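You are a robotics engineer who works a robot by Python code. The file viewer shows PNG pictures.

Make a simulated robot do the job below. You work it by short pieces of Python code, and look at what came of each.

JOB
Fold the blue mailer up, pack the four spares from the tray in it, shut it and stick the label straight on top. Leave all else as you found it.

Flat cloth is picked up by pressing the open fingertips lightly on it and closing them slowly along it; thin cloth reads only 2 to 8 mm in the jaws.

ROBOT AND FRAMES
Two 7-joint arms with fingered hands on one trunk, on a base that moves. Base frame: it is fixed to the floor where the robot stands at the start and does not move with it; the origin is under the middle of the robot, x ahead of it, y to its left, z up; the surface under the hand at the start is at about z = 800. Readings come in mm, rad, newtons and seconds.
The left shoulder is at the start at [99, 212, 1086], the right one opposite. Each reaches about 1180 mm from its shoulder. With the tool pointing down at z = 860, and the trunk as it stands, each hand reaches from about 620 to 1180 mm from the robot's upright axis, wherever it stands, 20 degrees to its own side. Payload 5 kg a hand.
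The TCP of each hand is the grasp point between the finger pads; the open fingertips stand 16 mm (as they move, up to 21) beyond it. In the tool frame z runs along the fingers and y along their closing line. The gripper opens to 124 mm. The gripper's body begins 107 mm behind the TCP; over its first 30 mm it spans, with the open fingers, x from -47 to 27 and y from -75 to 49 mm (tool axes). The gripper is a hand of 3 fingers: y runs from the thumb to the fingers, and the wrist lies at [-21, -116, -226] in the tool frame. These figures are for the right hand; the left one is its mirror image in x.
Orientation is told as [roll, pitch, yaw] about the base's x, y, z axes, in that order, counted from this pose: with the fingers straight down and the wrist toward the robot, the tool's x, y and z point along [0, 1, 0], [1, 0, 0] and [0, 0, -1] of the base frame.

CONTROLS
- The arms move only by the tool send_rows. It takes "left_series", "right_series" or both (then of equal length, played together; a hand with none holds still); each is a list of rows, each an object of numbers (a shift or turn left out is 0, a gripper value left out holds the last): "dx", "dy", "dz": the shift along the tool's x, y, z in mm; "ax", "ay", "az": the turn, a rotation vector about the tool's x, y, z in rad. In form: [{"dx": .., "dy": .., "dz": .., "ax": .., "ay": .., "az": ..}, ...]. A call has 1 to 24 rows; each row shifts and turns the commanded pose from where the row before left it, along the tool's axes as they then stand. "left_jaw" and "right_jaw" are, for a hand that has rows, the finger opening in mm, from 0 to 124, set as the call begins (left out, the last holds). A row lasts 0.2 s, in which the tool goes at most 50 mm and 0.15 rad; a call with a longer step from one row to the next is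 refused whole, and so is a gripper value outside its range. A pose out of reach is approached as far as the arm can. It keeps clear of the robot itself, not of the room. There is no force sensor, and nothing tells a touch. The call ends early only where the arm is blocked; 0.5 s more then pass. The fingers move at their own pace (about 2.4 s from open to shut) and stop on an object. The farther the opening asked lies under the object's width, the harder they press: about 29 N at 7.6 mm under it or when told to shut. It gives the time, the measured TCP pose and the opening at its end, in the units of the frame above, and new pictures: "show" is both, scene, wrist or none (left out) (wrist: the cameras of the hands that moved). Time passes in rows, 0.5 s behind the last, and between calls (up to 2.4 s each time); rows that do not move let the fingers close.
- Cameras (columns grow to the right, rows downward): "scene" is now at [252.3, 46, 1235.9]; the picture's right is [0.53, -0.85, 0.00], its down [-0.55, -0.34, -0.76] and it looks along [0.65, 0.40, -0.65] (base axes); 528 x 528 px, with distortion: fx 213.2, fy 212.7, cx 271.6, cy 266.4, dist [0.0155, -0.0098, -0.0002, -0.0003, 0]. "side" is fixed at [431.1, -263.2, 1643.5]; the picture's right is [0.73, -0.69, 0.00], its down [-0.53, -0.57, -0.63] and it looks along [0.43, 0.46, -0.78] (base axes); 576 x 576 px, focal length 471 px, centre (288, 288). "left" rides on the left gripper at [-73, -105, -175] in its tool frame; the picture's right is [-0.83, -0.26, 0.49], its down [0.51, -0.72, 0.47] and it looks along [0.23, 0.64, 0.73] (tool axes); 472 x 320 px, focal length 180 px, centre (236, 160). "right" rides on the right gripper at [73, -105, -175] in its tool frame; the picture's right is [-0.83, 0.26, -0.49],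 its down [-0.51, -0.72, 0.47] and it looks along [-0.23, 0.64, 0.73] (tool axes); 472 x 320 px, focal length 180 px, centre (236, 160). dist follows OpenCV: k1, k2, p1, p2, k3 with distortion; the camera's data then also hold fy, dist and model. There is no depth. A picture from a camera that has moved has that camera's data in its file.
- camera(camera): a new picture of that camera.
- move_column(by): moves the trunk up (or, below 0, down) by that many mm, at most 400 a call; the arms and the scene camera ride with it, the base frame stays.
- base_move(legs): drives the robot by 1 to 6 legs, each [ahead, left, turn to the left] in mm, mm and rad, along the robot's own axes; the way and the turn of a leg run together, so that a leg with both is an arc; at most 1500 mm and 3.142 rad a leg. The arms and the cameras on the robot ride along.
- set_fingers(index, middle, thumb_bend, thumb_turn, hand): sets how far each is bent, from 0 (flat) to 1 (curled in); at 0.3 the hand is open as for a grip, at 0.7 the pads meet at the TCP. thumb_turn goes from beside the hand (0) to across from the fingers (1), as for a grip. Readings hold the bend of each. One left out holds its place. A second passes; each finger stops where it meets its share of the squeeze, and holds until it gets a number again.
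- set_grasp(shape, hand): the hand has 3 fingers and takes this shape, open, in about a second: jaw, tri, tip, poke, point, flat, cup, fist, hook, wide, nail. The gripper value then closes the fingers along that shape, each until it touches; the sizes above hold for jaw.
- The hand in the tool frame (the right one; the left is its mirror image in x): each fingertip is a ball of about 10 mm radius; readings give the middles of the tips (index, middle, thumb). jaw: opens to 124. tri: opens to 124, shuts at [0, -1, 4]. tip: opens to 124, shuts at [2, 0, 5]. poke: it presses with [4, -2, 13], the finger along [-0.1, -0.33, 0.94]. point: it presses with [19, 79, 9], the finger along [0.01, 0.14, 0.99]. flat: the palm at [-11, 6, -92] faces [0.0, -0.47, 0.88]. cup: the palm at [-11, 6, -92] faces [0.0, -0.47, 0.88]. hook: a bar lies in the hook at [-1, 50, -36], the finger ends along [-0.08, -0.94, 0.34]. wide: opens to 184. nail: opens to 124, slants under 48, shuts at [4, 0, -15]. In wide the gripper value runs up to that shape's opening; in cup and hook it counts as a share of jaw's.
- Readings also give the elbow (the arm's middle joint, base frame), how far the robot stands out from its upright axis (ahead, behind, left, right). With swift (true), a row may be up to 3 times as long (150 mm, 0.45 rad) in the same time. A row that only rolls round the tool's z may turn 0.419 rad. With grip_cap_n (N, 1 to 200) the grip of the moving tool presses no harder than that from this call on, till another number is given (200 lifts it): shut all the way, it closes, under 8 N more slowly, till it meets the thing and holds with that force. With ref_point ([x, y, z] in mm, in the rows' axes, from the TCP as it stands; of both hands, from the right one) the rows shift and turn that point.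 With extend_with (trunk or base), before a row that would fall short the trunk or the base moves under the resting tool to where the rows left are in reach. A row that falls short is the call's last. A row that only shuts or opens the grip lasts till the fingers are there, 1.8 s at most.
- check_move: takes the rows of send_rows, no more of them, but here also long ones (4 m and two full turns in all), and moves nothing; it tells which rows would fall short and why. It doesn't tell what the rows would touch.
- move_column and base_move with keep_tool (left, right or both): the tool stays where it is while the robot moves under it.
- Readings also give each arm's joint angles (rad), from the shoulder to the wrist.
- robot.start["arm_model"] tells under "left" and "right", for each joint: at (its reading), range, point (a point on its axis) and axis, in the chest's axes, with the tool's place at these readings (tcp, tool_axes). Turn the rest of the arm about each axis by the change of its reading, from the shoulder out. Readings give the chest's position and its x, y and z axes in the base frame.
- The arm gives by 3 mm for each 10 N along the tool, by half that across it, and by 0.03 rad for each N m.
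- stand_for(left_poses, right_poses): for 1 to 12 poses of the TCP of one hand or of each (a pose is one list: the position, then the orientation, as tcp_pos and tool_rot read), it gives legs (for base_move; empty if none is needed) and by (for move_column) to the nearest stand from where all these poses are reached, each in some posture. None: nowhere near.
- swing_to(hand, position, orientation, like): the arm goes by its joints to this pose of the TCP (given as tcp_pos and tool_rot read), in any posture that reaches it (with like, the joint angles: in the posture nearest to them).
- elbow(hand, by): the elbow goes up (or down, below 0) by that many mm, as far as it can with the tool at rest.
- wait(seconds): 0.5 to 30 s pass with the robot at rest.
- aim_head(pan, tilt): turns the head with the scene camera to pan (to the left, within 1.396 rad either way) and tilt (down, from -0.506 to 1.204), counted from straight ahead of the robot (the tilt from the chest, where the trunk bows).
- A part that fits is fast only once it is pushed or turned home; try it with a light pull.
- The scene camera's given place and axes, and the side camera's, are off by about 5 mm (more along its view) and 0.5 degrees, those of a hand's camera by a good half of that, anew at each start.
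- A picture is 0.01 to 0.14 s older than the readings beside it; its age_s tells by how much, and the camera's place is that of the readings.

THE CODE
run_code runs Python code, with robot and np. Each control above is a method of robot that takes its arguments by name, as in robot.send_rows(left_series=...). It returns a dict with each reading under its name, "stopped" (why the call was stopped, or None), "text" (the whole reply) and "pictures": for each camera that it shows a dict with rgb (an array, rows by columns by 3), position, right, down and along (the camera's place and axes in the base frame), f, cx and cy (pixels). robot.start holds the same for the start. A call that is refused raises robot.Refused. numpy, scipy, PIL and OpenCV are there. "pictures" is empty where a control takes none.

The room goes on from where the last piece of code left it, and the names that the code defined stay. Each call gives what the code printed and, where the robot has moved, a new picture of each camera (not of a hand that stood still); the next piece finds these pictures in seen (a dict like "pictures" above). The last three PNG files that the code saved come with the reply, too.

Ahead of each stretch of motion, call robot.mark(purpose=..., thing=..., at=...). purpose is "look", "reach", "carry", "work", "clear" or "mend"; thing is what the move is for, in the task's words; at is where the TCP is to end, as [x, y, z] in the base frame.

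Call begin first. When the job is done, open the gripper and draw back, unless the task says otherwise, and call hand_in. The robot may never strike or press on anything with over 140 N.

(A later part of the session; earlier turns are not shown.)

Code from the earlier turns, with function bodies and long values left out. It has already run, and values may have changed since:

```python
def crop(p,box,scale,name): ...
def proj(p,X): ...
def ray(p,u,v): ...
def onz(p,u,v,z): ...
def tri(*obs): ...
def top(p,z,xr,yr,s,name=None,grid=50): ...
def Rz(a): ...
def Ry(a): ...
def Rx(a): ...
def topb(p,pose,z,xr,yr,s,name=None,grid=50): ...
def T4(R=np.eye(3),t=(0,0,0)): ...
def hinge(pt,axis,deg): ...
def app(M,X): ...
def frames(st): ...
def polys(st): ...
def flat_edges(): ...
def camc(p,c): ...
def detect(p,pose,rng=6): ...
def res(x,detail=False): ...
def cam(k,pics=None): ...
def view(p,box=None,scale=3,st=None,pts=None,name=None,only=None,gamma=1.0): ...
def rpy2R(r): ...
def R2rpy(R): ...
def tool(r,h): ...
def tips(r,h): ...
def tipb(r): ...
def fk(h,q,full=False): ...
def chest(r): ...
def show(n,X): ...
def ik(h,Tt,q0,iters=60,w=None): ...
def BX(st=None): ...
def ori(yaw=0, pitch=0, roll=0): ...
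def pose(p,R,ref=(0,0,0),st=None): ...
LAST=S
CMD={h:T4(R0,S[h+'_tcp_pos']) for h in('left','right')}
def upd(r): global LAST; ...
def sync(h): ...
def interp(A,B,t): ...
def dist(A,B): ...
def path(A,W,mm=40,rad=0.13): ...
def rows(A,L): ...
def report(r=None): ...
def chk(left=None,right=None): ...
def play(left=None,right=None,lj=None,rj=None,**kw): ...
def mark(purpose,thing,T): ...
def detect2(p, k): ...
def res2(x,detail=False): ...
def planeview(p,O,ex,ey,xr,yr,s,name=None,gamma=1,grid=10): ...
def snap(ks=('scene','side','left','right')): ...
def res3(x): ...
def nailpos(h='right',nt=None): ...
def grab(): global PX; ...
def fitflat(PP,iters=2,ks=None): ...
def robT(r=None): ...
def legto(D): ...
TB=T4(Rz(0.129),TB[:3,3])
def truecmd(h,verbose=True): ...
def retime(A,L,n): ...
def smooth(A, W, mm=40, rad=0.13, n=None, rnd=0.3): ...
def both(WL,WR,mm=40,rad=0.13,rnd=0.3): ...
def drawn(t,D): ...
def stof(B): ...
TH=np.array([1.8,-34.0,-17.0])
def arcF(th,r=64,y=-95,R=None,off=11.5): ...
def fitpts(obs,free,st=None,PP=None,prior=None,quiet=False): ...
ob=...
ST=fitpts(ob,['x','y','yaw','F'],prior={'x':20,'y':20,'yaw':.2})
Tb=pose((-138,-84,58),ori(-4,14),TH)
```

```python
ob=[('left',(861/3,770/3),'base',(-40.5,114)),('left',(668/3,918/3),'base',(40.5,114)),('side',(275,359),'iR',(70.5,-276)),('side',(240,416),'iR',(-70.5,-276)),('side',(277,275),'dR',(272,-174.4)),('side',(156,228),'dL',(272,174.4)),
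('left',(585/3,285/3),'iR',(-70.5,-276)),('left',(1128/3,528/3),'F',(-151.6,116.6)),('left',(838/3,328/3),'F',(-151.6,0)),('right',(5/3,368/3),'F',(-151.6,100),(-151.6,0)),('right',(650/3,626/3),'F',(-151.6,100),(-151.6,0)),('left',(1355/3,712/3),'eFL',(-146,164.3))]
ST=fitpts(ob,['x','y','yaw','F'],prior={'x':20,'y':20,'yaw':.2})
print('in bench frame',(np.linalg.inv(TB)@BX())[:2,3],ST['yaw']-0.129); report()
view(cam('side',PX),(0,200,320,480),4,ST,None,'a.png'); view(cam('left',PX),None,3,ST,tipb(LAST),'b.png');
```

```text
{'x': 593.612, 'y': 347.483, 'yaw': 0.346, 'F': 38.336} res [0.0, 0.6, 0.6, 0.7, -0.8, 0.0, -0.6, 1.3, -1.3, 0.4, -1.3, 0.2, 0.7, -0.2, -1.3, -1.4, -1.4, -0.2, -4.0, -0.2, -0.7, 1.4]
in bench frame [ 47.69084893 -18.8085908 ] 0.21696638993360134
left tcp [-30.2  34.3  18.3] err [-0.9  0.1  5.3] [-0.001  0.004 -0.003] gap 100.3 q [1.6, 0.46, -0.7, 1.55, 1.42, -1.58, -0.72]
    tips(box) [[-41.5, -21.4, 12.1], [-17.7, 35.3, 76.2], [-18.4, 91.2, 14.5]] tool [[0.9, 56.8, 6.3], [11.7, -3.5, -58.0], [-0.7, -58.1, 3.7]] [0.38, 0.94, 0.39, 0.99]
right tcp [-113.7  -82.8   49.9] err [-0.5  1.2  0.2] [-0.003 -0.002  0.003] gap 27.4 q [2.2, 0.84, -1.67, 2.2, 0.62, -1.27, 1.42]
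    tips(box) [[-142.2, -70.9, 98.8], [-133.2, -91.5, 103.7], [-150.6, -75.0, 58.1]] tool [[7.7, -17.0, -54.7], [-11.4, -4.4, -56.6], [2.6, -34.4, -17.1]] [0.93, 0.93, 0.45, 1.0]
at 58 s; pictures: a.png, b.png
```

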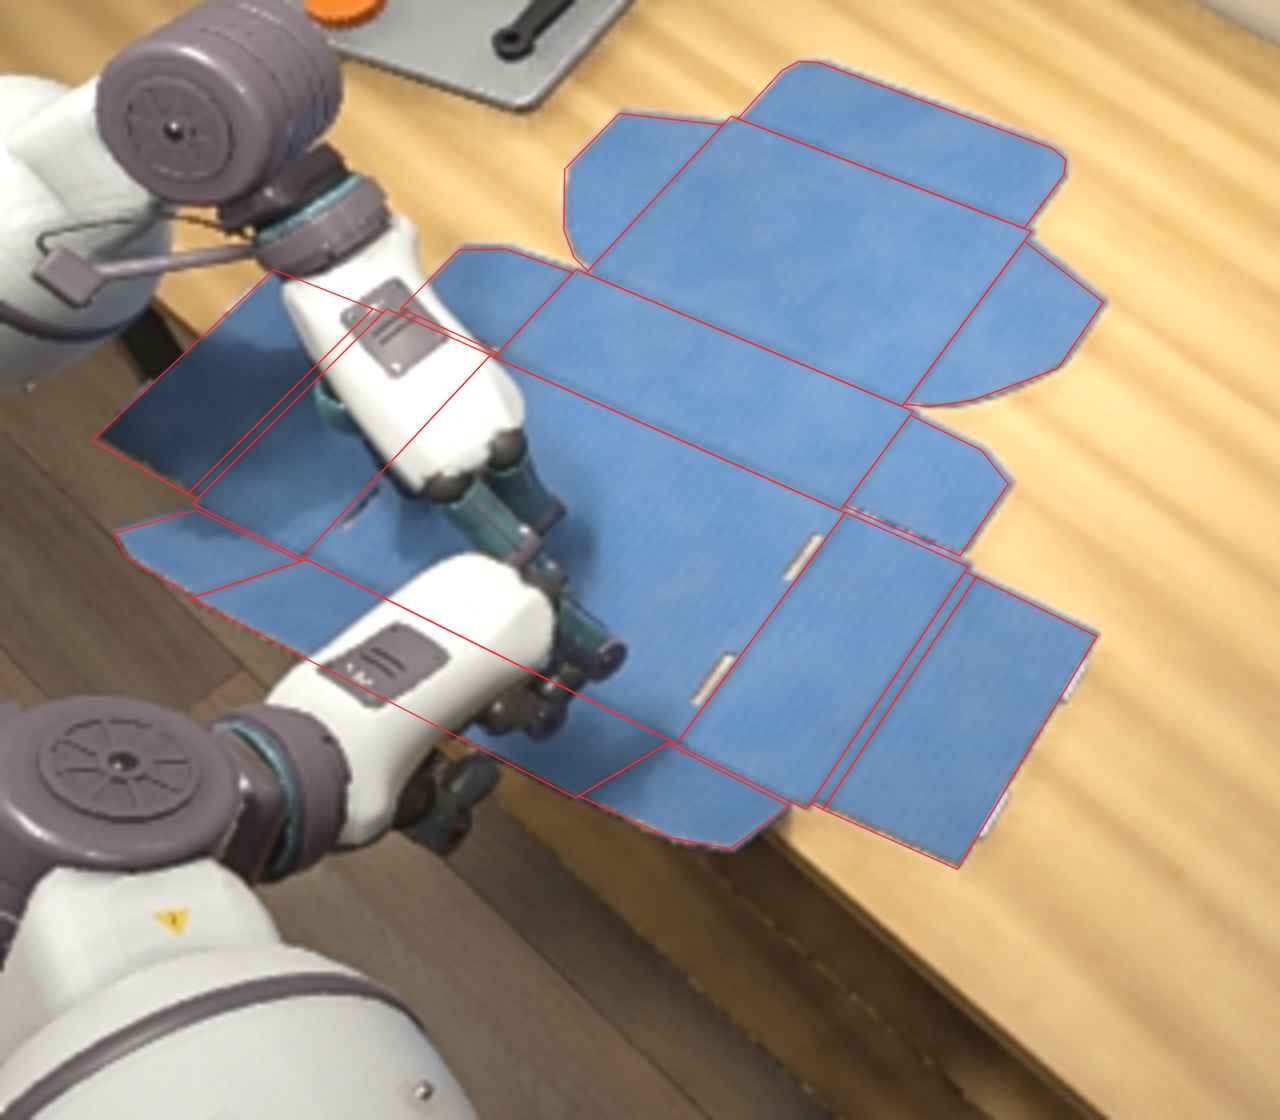

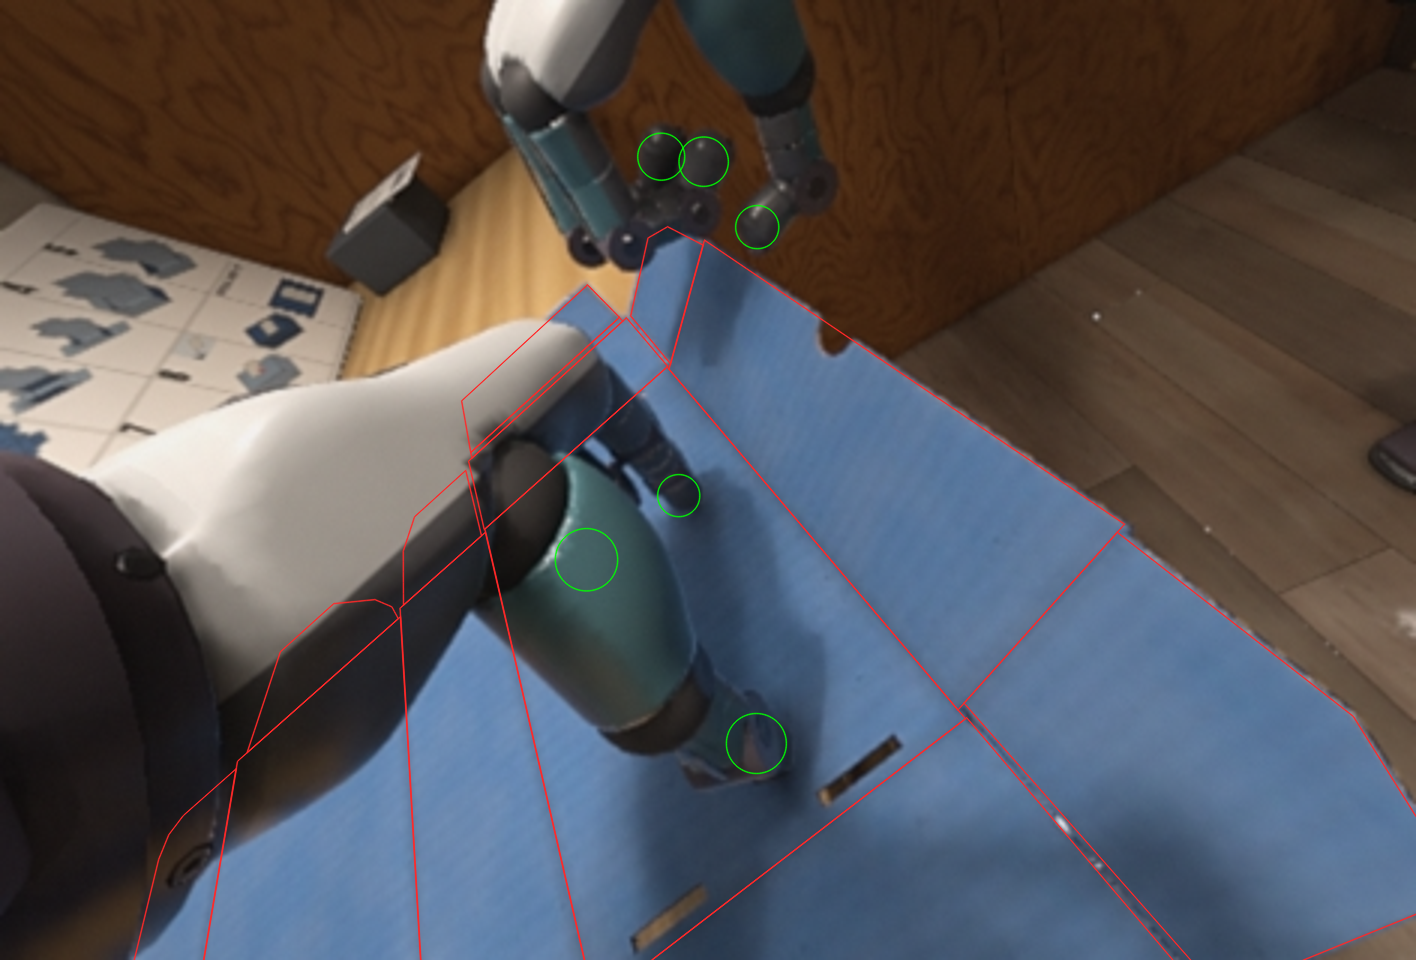

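```python
HL0=pose((22,45,30),ori(-90))
mark('mend','floor of the blue mailer, wider hold as the blank slipped',HL0)
Tl=CMD['left'].copy(); Tl[2,3]+=14
L=smooth(CMD['left'],[Tl,HL0],15,0.07)
Rr=smooth(CMD['right'],[pose((-163,-92,40),ori(0,18),TH),arcF(30,63,-98,ori(0,20))],12,0.07)
play(L,Rr)
r=upd(robot.set_grasp(shape='wide',hand='left'))
HL=pose((22,45,-7),ori(-90))
play([pose((22,45,z),ori(-90)) for z in(24,18,12,8,4,0,-4,-7)],lj=158); report()
grab(); view(cam('left',PX),None,3,ST,tipb(LAST),'a.png');
```

```text
left tcp [23.7 45.6  4.9] err [ 1.7  0.6 11.9] [-0.017 -0.007 -0.006] gap 159.0 q [1.6, 0.47, -0.68, 1.48, 1.33, -1.49, -0.64]
    tips(box) [[15.4, -39.4, 12.6], [37.8, -42.9, 15.1], [24.5, 135.2, 11.3]] tool [[-7.8, 85.1, -6.3], [14.7, 88.5, -8.6], [0.3, -89.5, -7.9]] [0.25, 0.23, 0.0, 1.0]
right tcp [-98.4 -99.   18.4] err [0.6 0.8 0.2] [-0.001 -0.003  0.002] gap 27.4 q [2.13, 0.92, -1.71, 2.18, 0.44, -1.04, 1.37]
    tips(box) [[-133.2, -91.3, 63.9], [-122.0, -110.4, 70.0], [-136.6, -96.4, 22.6]] tool [[7.7, -17.0, -54.7], [-11.4, -4.4, -56.6], [2.6, -34.4, -17.1]] [0.93, 0.93, 0.45, 1.0]
at 62 s; pictures: scene, right, left, side, a.png
```

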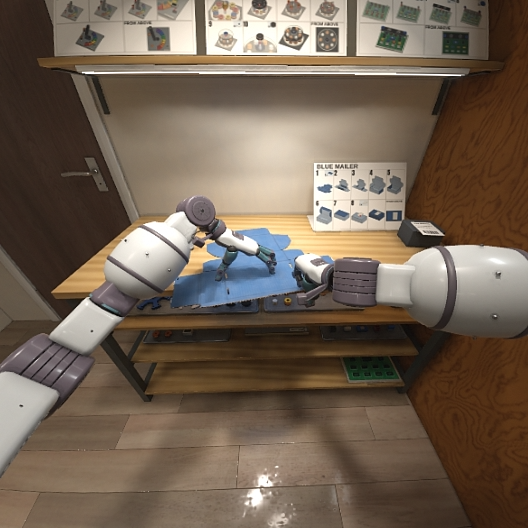

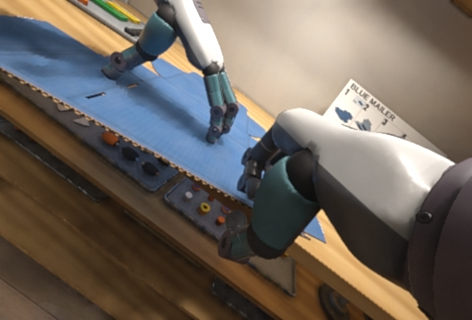

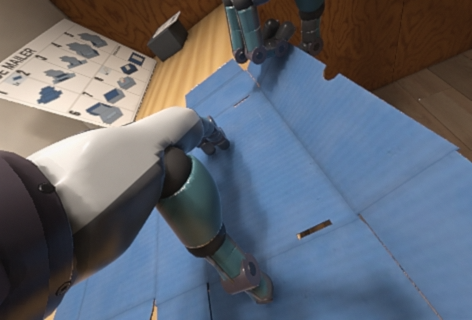

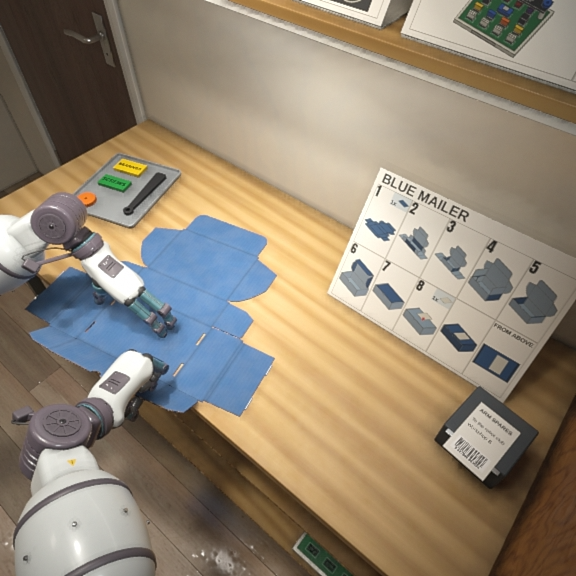

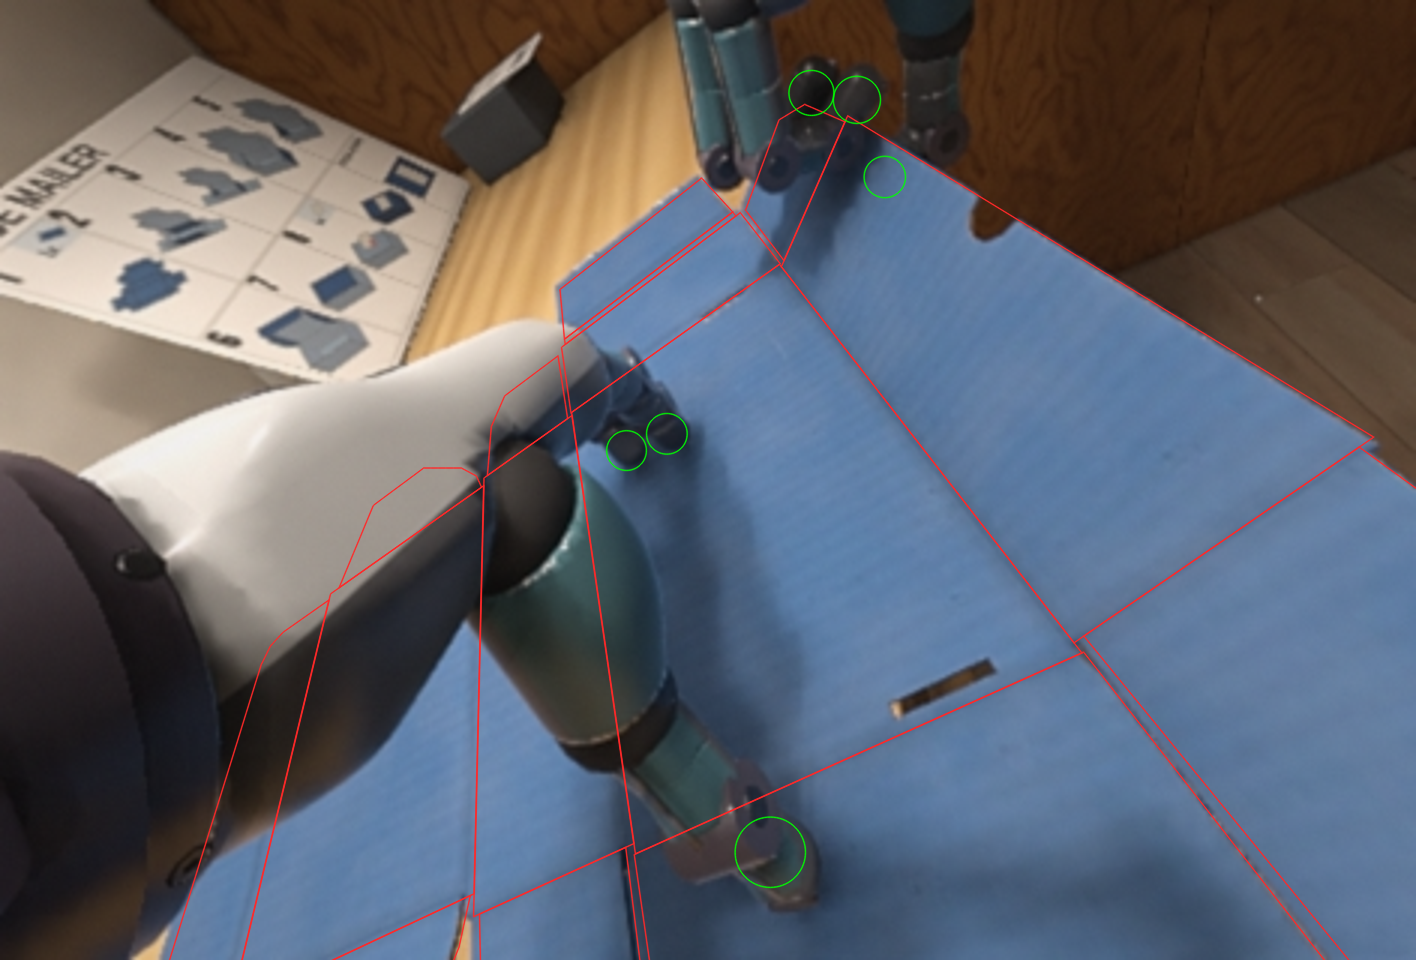

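```python
def aF(t): return arcF(t,63,-98,ori(0,20-max(0,t-30)*0.08))
def load(h):
    e=tool(LAST,h)[:3,3]-CMD[h][:3,3]; return np.round(Rz(-ST['yaw'])@e,1)
mark('work','front wall, bent past upright',aF(133))
play(None,[aF(t) for t in(42,55,68,80,92,103,113)],show='both'); print(load('right'),load('left'),LAST['right_fingertips'][2]); PA=snap(('left','right','side'))
if np.linalg.norm(load('right'))<6:
    play(None,[aF(t) for t in(121,128,134)]); print(load('right'),load('left'),LAST['right_fingertips'][2]); PB=snap(('left','right','side')); RB=LAST
    play(None,[aF(t) for t in(120,105,90,78)])
report(); grab()
view(cam('left',PA),None,2.5,dict(ST,F=110),None,'a.png'); view(cam('left',PB),None,2.5,dict(ST,F=130),None,'b.png'); view(cam('left',PX),None,2.5,dict(ST,F=85),tipb(LAST),'c.png');
```

```text
[-1.4  1.   2.1] [ 0.5 -1.  10.5] [2.3, -34.8, -16.4]
[-2.   0.8  2.8] [ 1.   0.5 12. ] [2.3, -34.8, -16.4]
left tcp [22.7 44.1  4.2] err [ 0.7 -0.9 11.2] [-0.014 -0.008 -0.001] gap 159.5 q [1.6, 0.47, -0.68, 1.48, 1.32, -1.48, -0.64]
    tips(box) [[15.0, -40.3, 11.6], [39.6, -45.4, 13.6], [22.9, 133.9, 10.9]] tool [[-7.6, 84.5, -6.3], [17.1, 89.6, -8.0], [0.2, -89.7, -8.0]] [0.25, 0.22, 0.0, 1.0]
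right tcp [ -62.9 -100.9   54.3] err [ 0.6 -1.1  0.9] [-0.005 -0.002  0.003] gap 27.3 q [2.21, 0.86, -1.69, 2.07, 0.65, -1.03, 1.26]
    tips(box) [[-94.5, -93.1, 102.0], [-82.9, -112.1, 107.5], [-100.8, -98.0, 60.1]] tool [[7.7, -17.0, -54.7], [-11.4, -4.4, -56.6], [3.0, -34.8, -16.2]] [0.93, 0.93, 0.45, 1.0]
at 67 s; pictures: scene, right, side, a.png, b.png, c.png
```

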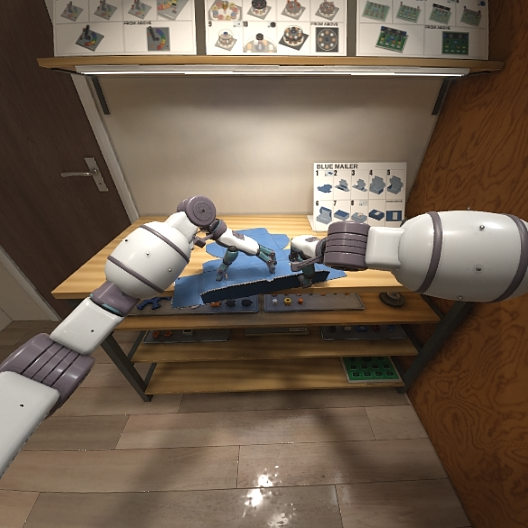

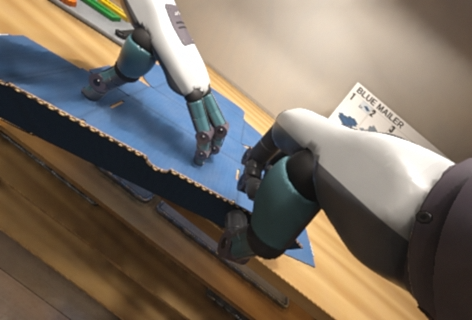

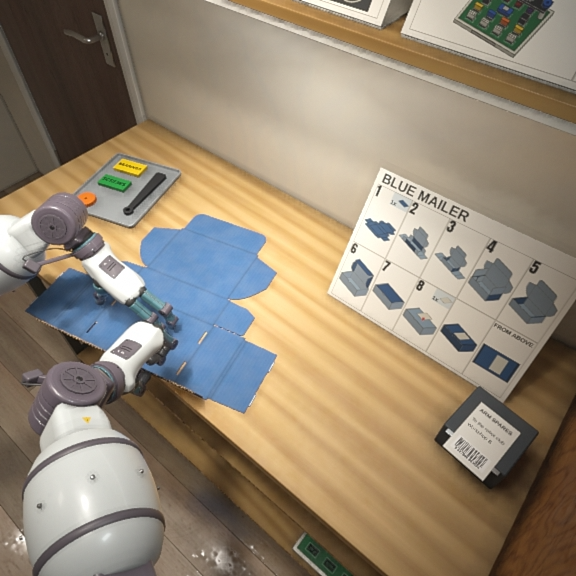

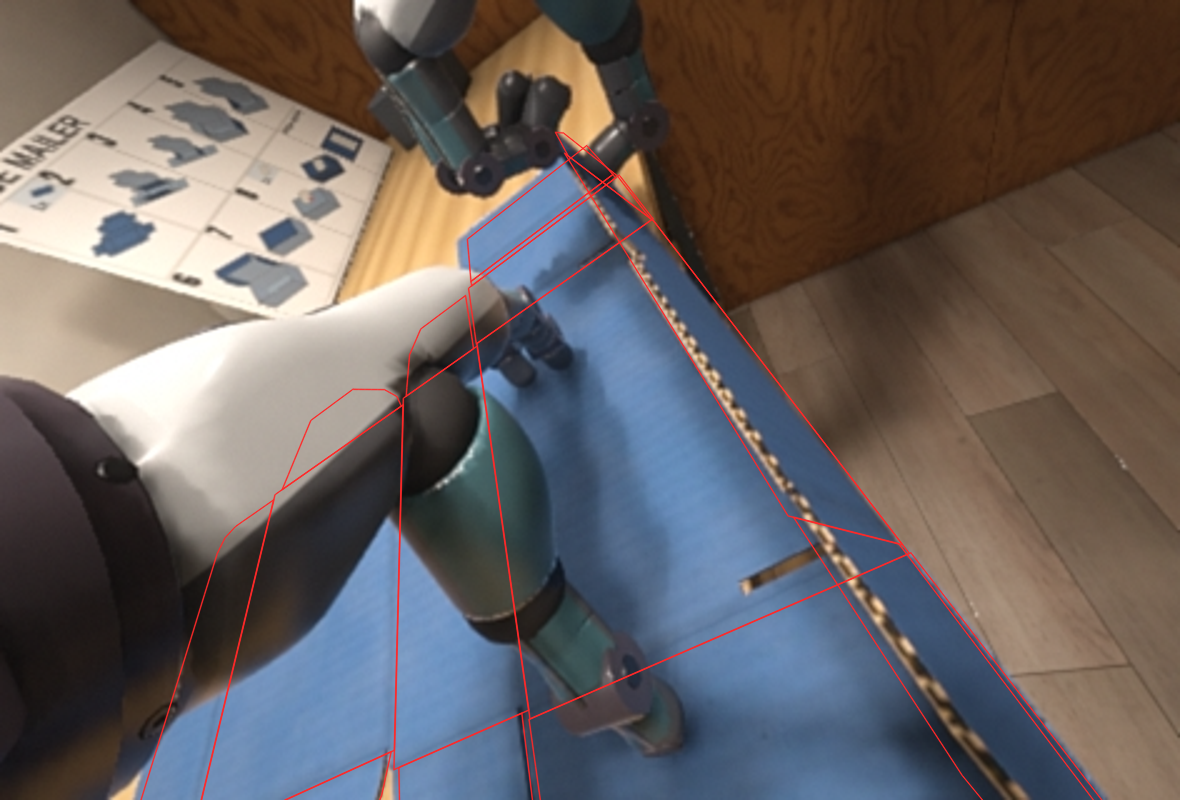

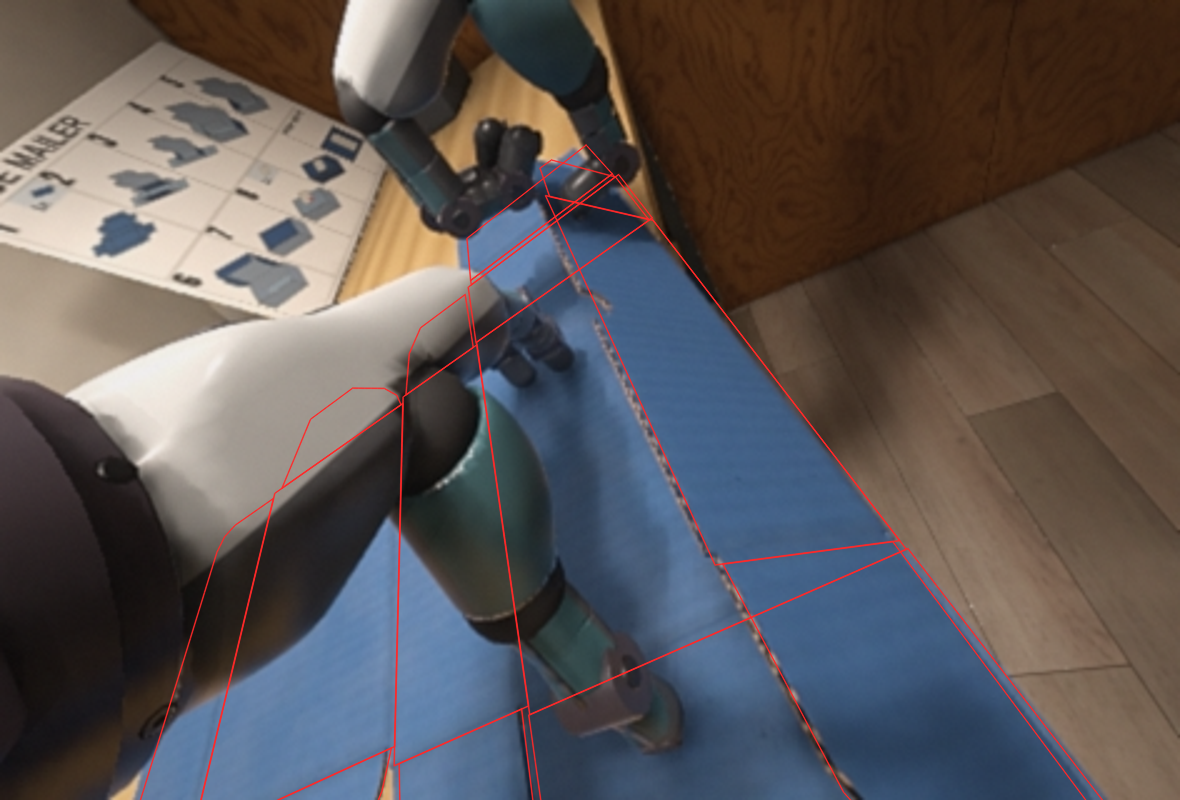

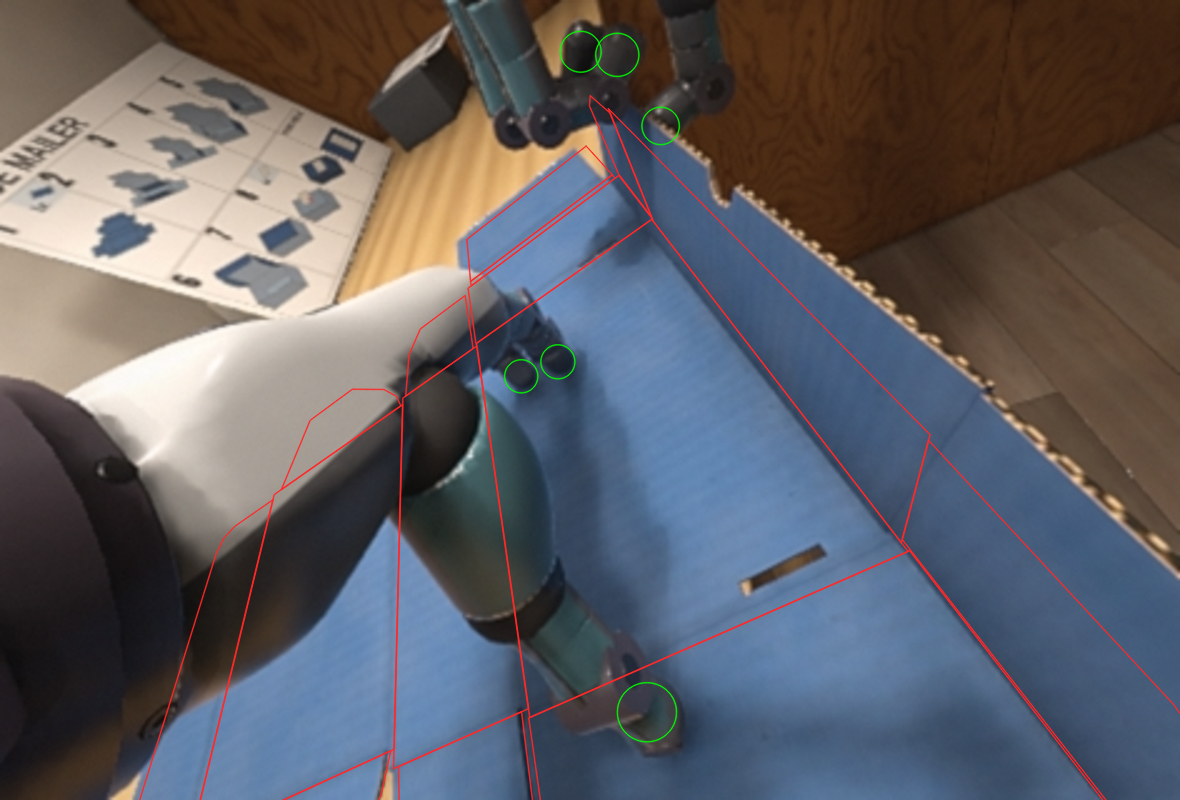

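```python
Tc=pose((-135,-104,52),ori(0,17),TH)
mark('clear','front wall',Tc)
play(None,path(CMD['right'],[Tc],12)); report(); grab()
view(cam('left',PX),None,3,dict(ST,F=70),tipb(LAST),'a.png'); view(cam('right',PX),None,3,dict(ST,F=70),tipb(LAST),'b.png');
```

```text
left tcp [22.7 44.2  4.2] err [ 0.7 -0.8 11.2] [-0.014 -0.008 -0.001] gap 158.9 q [1.6, 0.47, -0.68, 1.48, 1.32, -1.49, -0.63]
    tips(box) [[15.0, -40.2, 11.6], [39.7, -45.3, 13.6], [23.0, 134.0, 10.9]] tool [[-7.6, 84.5, -6.3], [17.1, 89.6, -8.0], [0.2, -89.7, -8.0]] [0.25, 0.22, 0.0, 1.0]
right tcp [ -97.8 -104.8   47.8] err [-0.2  1.   2.1] [-0.005  0.002  0.007] gap 26.9 q [2.2, 0.92, -1.7, 2.16, 0.6, -1.05, 1.3]
    tips(box) [[-130.0, -97.1, 95.2], [-118.4, -116.1, 100.7], [-135.8, -102.1, 53.2]] tool [[7.7, -17.0, -54.7], [-11.4, -4.4, -56.6], [3.0, -34.8, -16.2]] [0.93, 0.93, 0.45, 1.0]
at 68 s; pictures: scene, right, side, a.png, b.png
```

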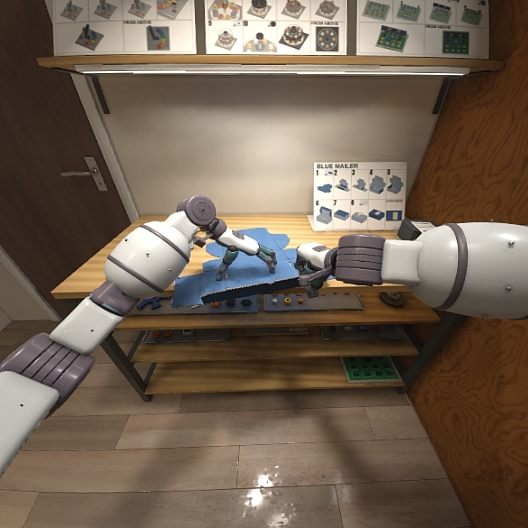

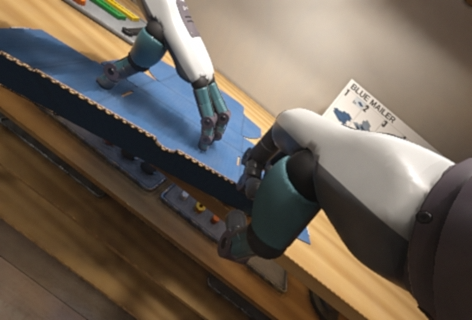

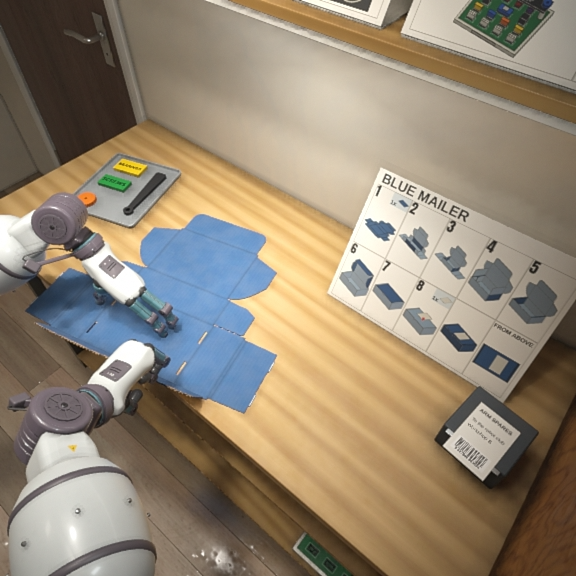

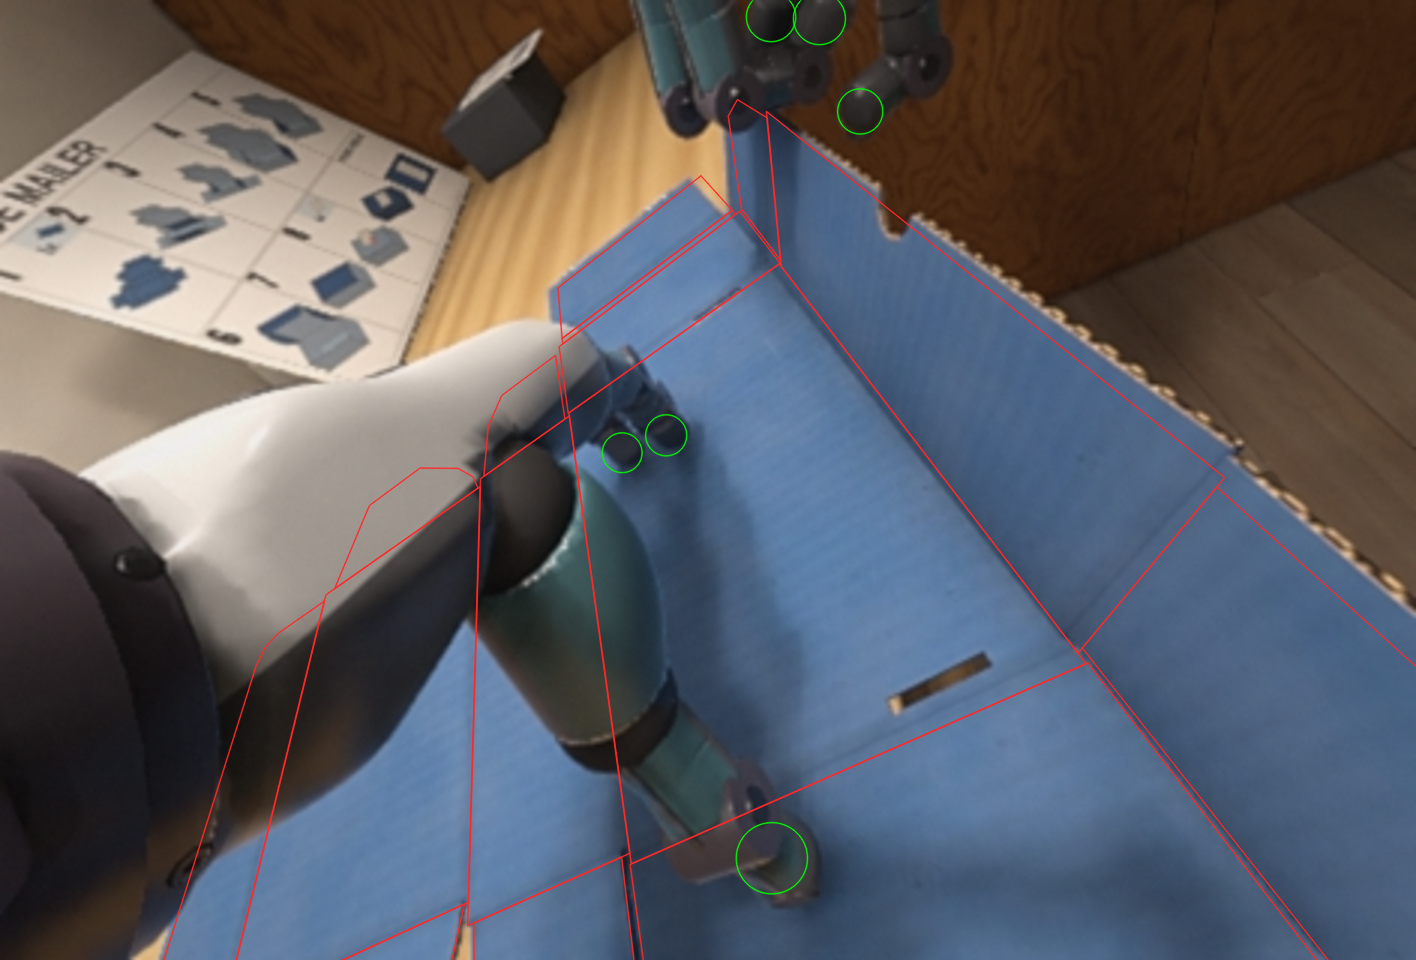

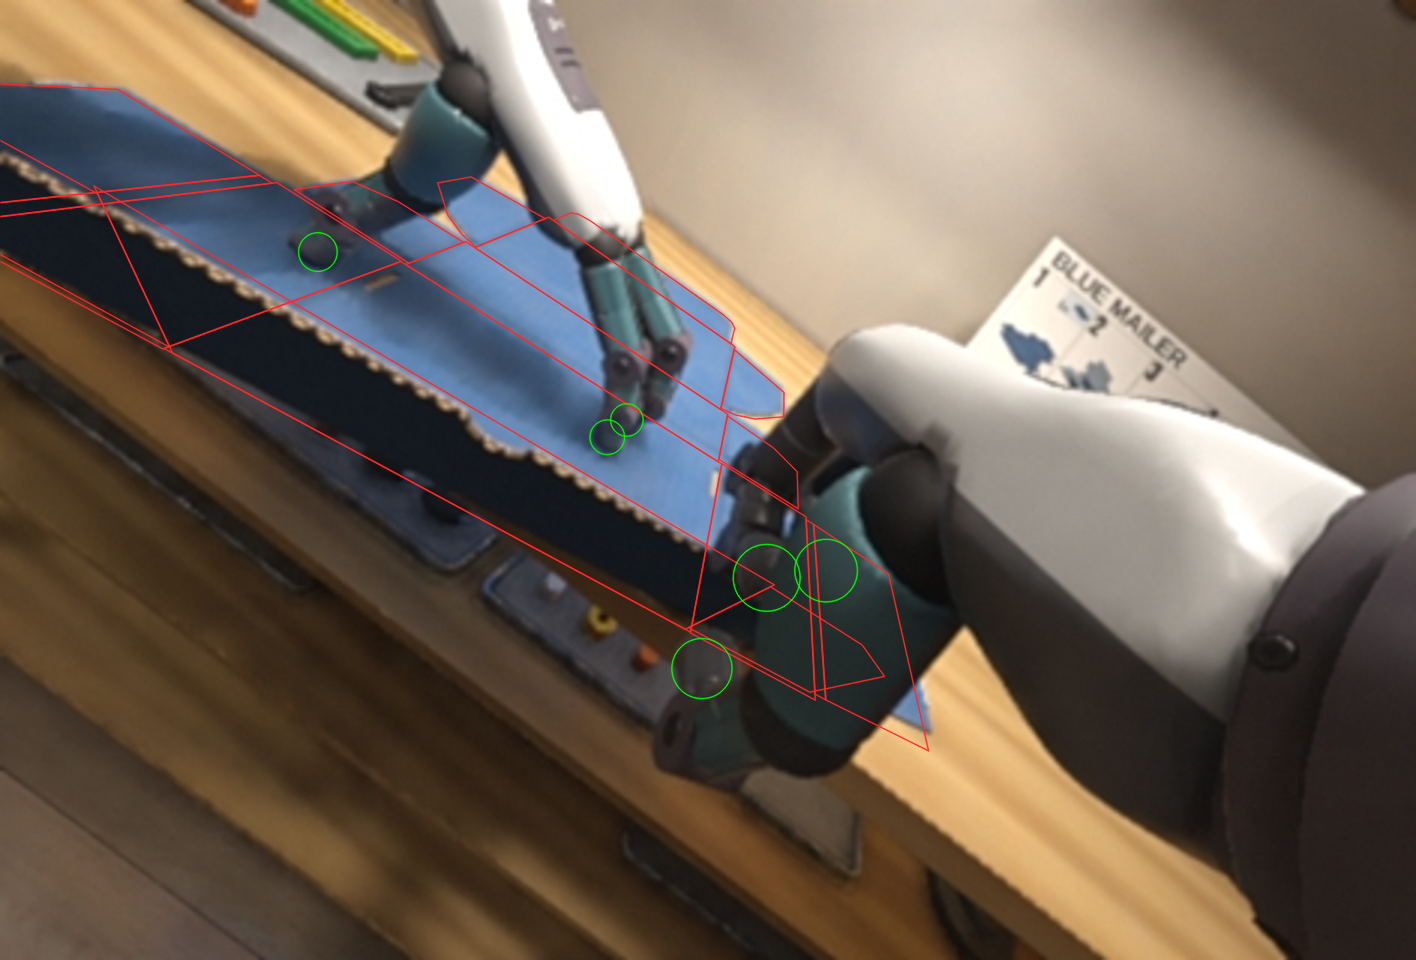

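```python
P_before=PX
mark('work','front wall, held bent to set the crease',aF(134))
play(None,[aF(t) for t in(62,76,90,103,115,126,134)]); print(load('right'),load('left'))
upd(robot.wait(seconds=10)); print(load('right'),load('left'),LAST['right_fingertips'][2]); PB=snap(('left','right'))
mark('clear','front wall',Tc)
play(None,[aF(t) for t in(120,105,90,78)]+path(aF(78),[Tc],14)); report(); grab()
view(cam('left',PB),None,2.5,dict(ST,F=130),None,'a.png'); view(cam('left',PX),None,3,dict(ST,F=70),tipb(LAST),'b.png');
```

```text
[-0.6  0.1  0.3] [ 0.7 -0.6 11.3]
[-0.7  0.1  1. ] [ 0.7 -0.6 11.3] [3.2, -35.8, -16.0]
left tcp [22.9 44.3  4.3] err [ 0.9 -0.7 11.3] [-0.014 -0.006 -0.   ] gap 158.8 q [1.6, 0.47, -0.69, 1.48, 1.33, -1.48, -0.63]
    tips(box) [[13.7, -41.8, 11.3], [39.9, -45.2, 13.7], [23.0, 132.8, 11.5]] tool [[-9.1, 86.2, -5.8], [17.1, 89.6, -8.0], [0.2, -88.4, -8.4]] [0.25, 0.22, 0.0, 1.0]
right tcp [ -97.1 -105.6   45.7] err [0.4 0.2 0. ] [-0.004 -0.002  0.004] gap 27.0 q [2.2, 0.92, -1.7, 2.16, 0.59, -1.05, 1.3]
    tips(box) [[-129.5, -97.9, 92.9], [-117.9, -116.9, 98.5], [-134.6, -102.4, 51.8]] tool [[7.7, -17.0, -54.7], [-11.4, -4.4, -56.6], [3.3, -34.0, -16.9]] [0.93, 0.93, 0.45, 1.0]
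at 82 s; pictures: scene, side, a.png, b.png
```

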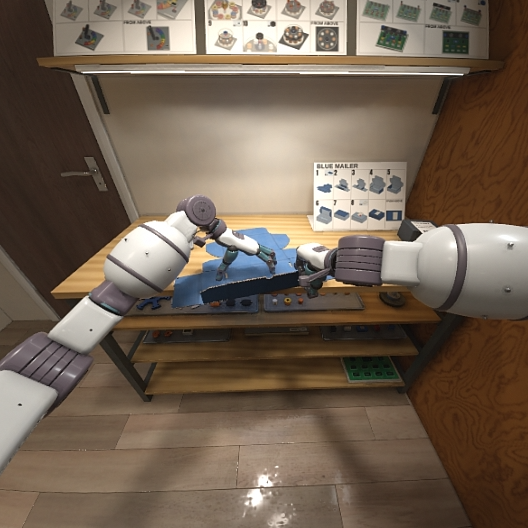

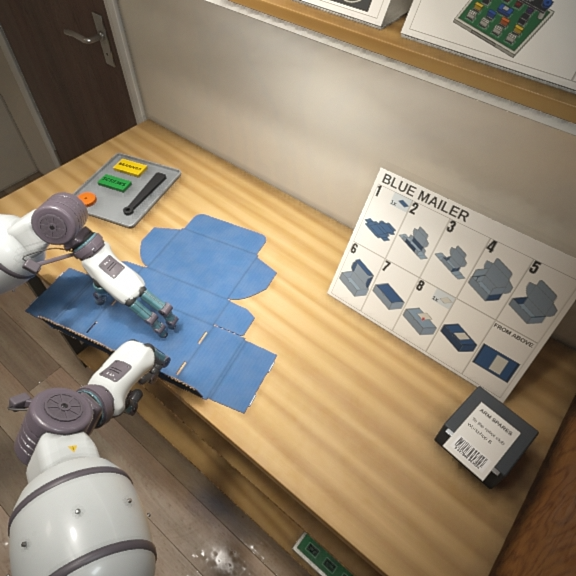

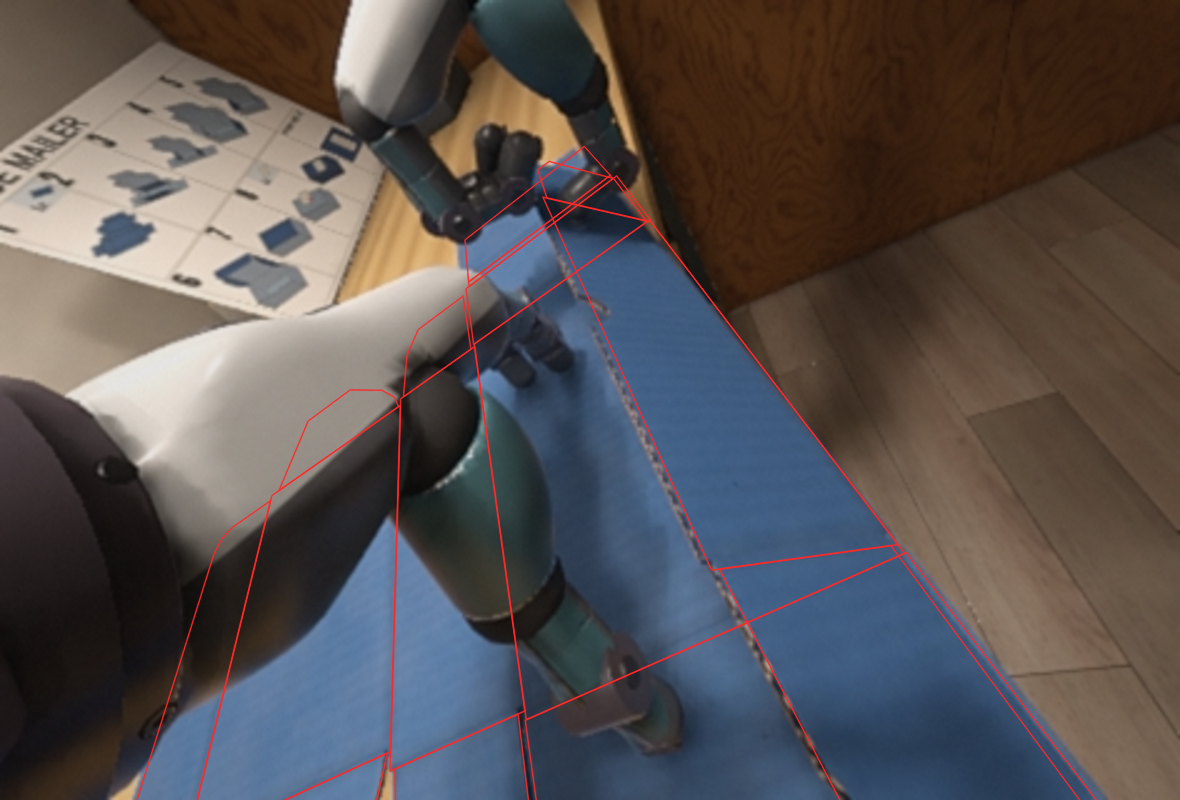

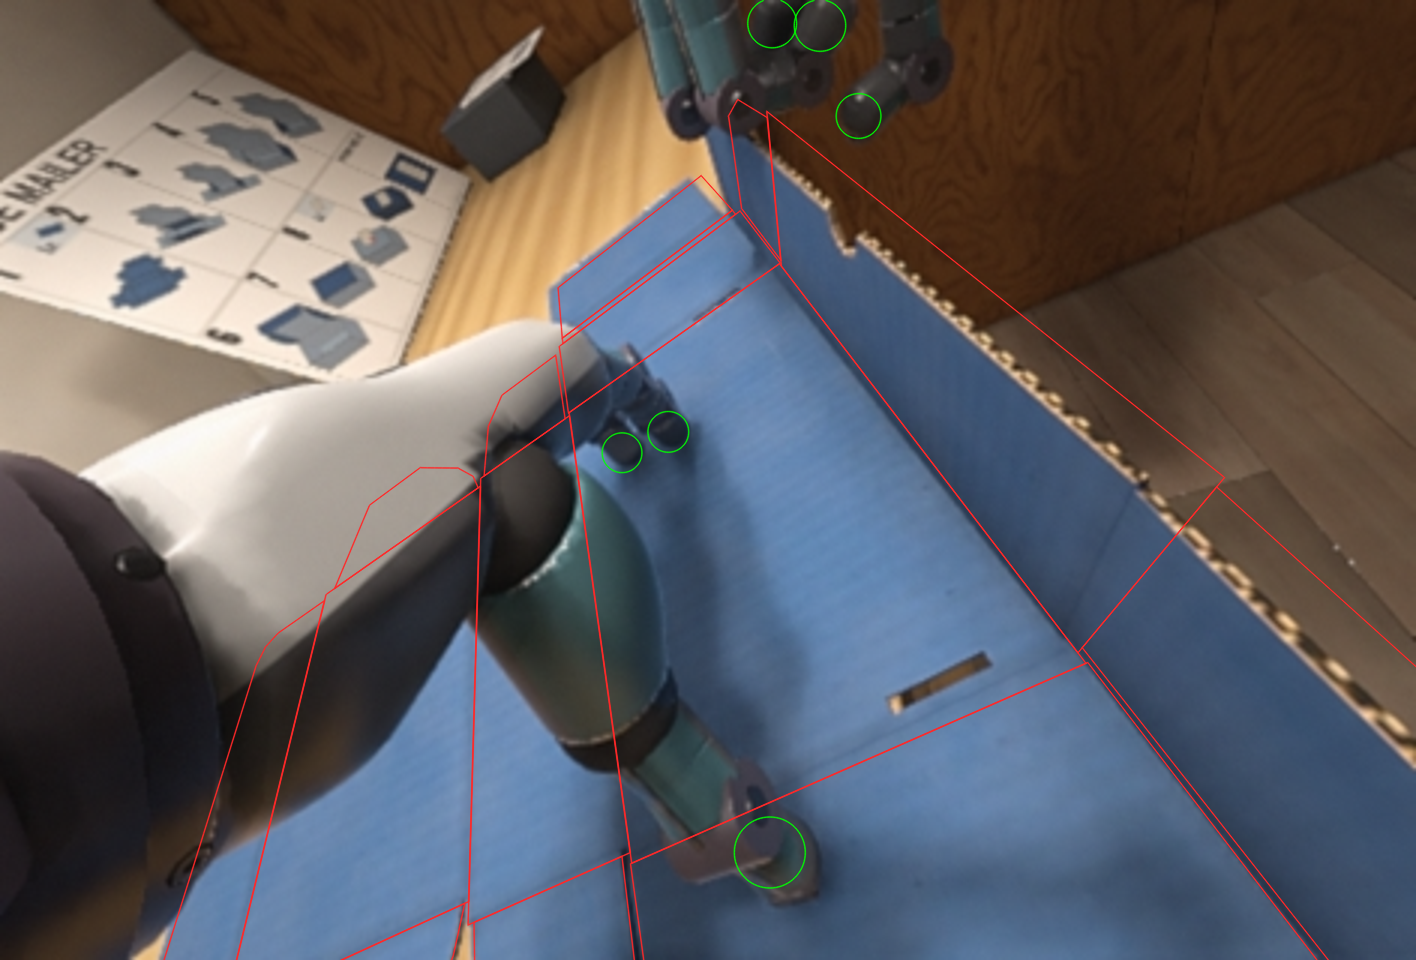

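```python
ob=[('left',(940/3,683/3),'base',(-40.5,114)),('side',(277,355),'iR',(70.5,-276)),('side',(244,412),'iR',(-70.5,-276)),('side',(277,273.5),'dR',(272,-174.4)),('side',(154.5,228),'dL',(272,174.4)),
('left',(692/3,180/3),'iR',(-70.5,-276)),('left',(549/3,291/3),'iR',(70.5,-276)),('left',(1140/3,484/3),'F',(-151.6,116.6)),('left',(847/3,225/3),'F',(-151.6,0)),('left',(1076/3,645/3),'base',(-76.5,116.6))]
ST=fitpts(ob,['x','y','yaw','F'],dict(ST,F=83),prior={'x':20,'y':20,'yaw':.2})
print('in bench frame',(np.linalg.inv(TB)@BX())[:2,3],ST['yaw']-0.129)
view(cam('side',PX),(0,200,320,480),4,ST,None,'a.png'); view(cam('right',PX),None,3,ST,tipb(LAST),'b.png');
```

```text
{'x': 597.17, 'y': 346.303, 'yaw': 0.365, 'F': 77.963} res [0.1, 2.2, -0.6, 1.1, -0.7, 2.4, -1.2, -0.4, -0.8, -0.1, -0.5, 0.1, 0.3, 0.5, 0.2, 0.0, -0.9, -0.6, -3.7, -1.4]
in bench frame [ 51.06742757 -20.43632945] 0.23612141022227773
at 82 s; pictures: a.png, b.png
```

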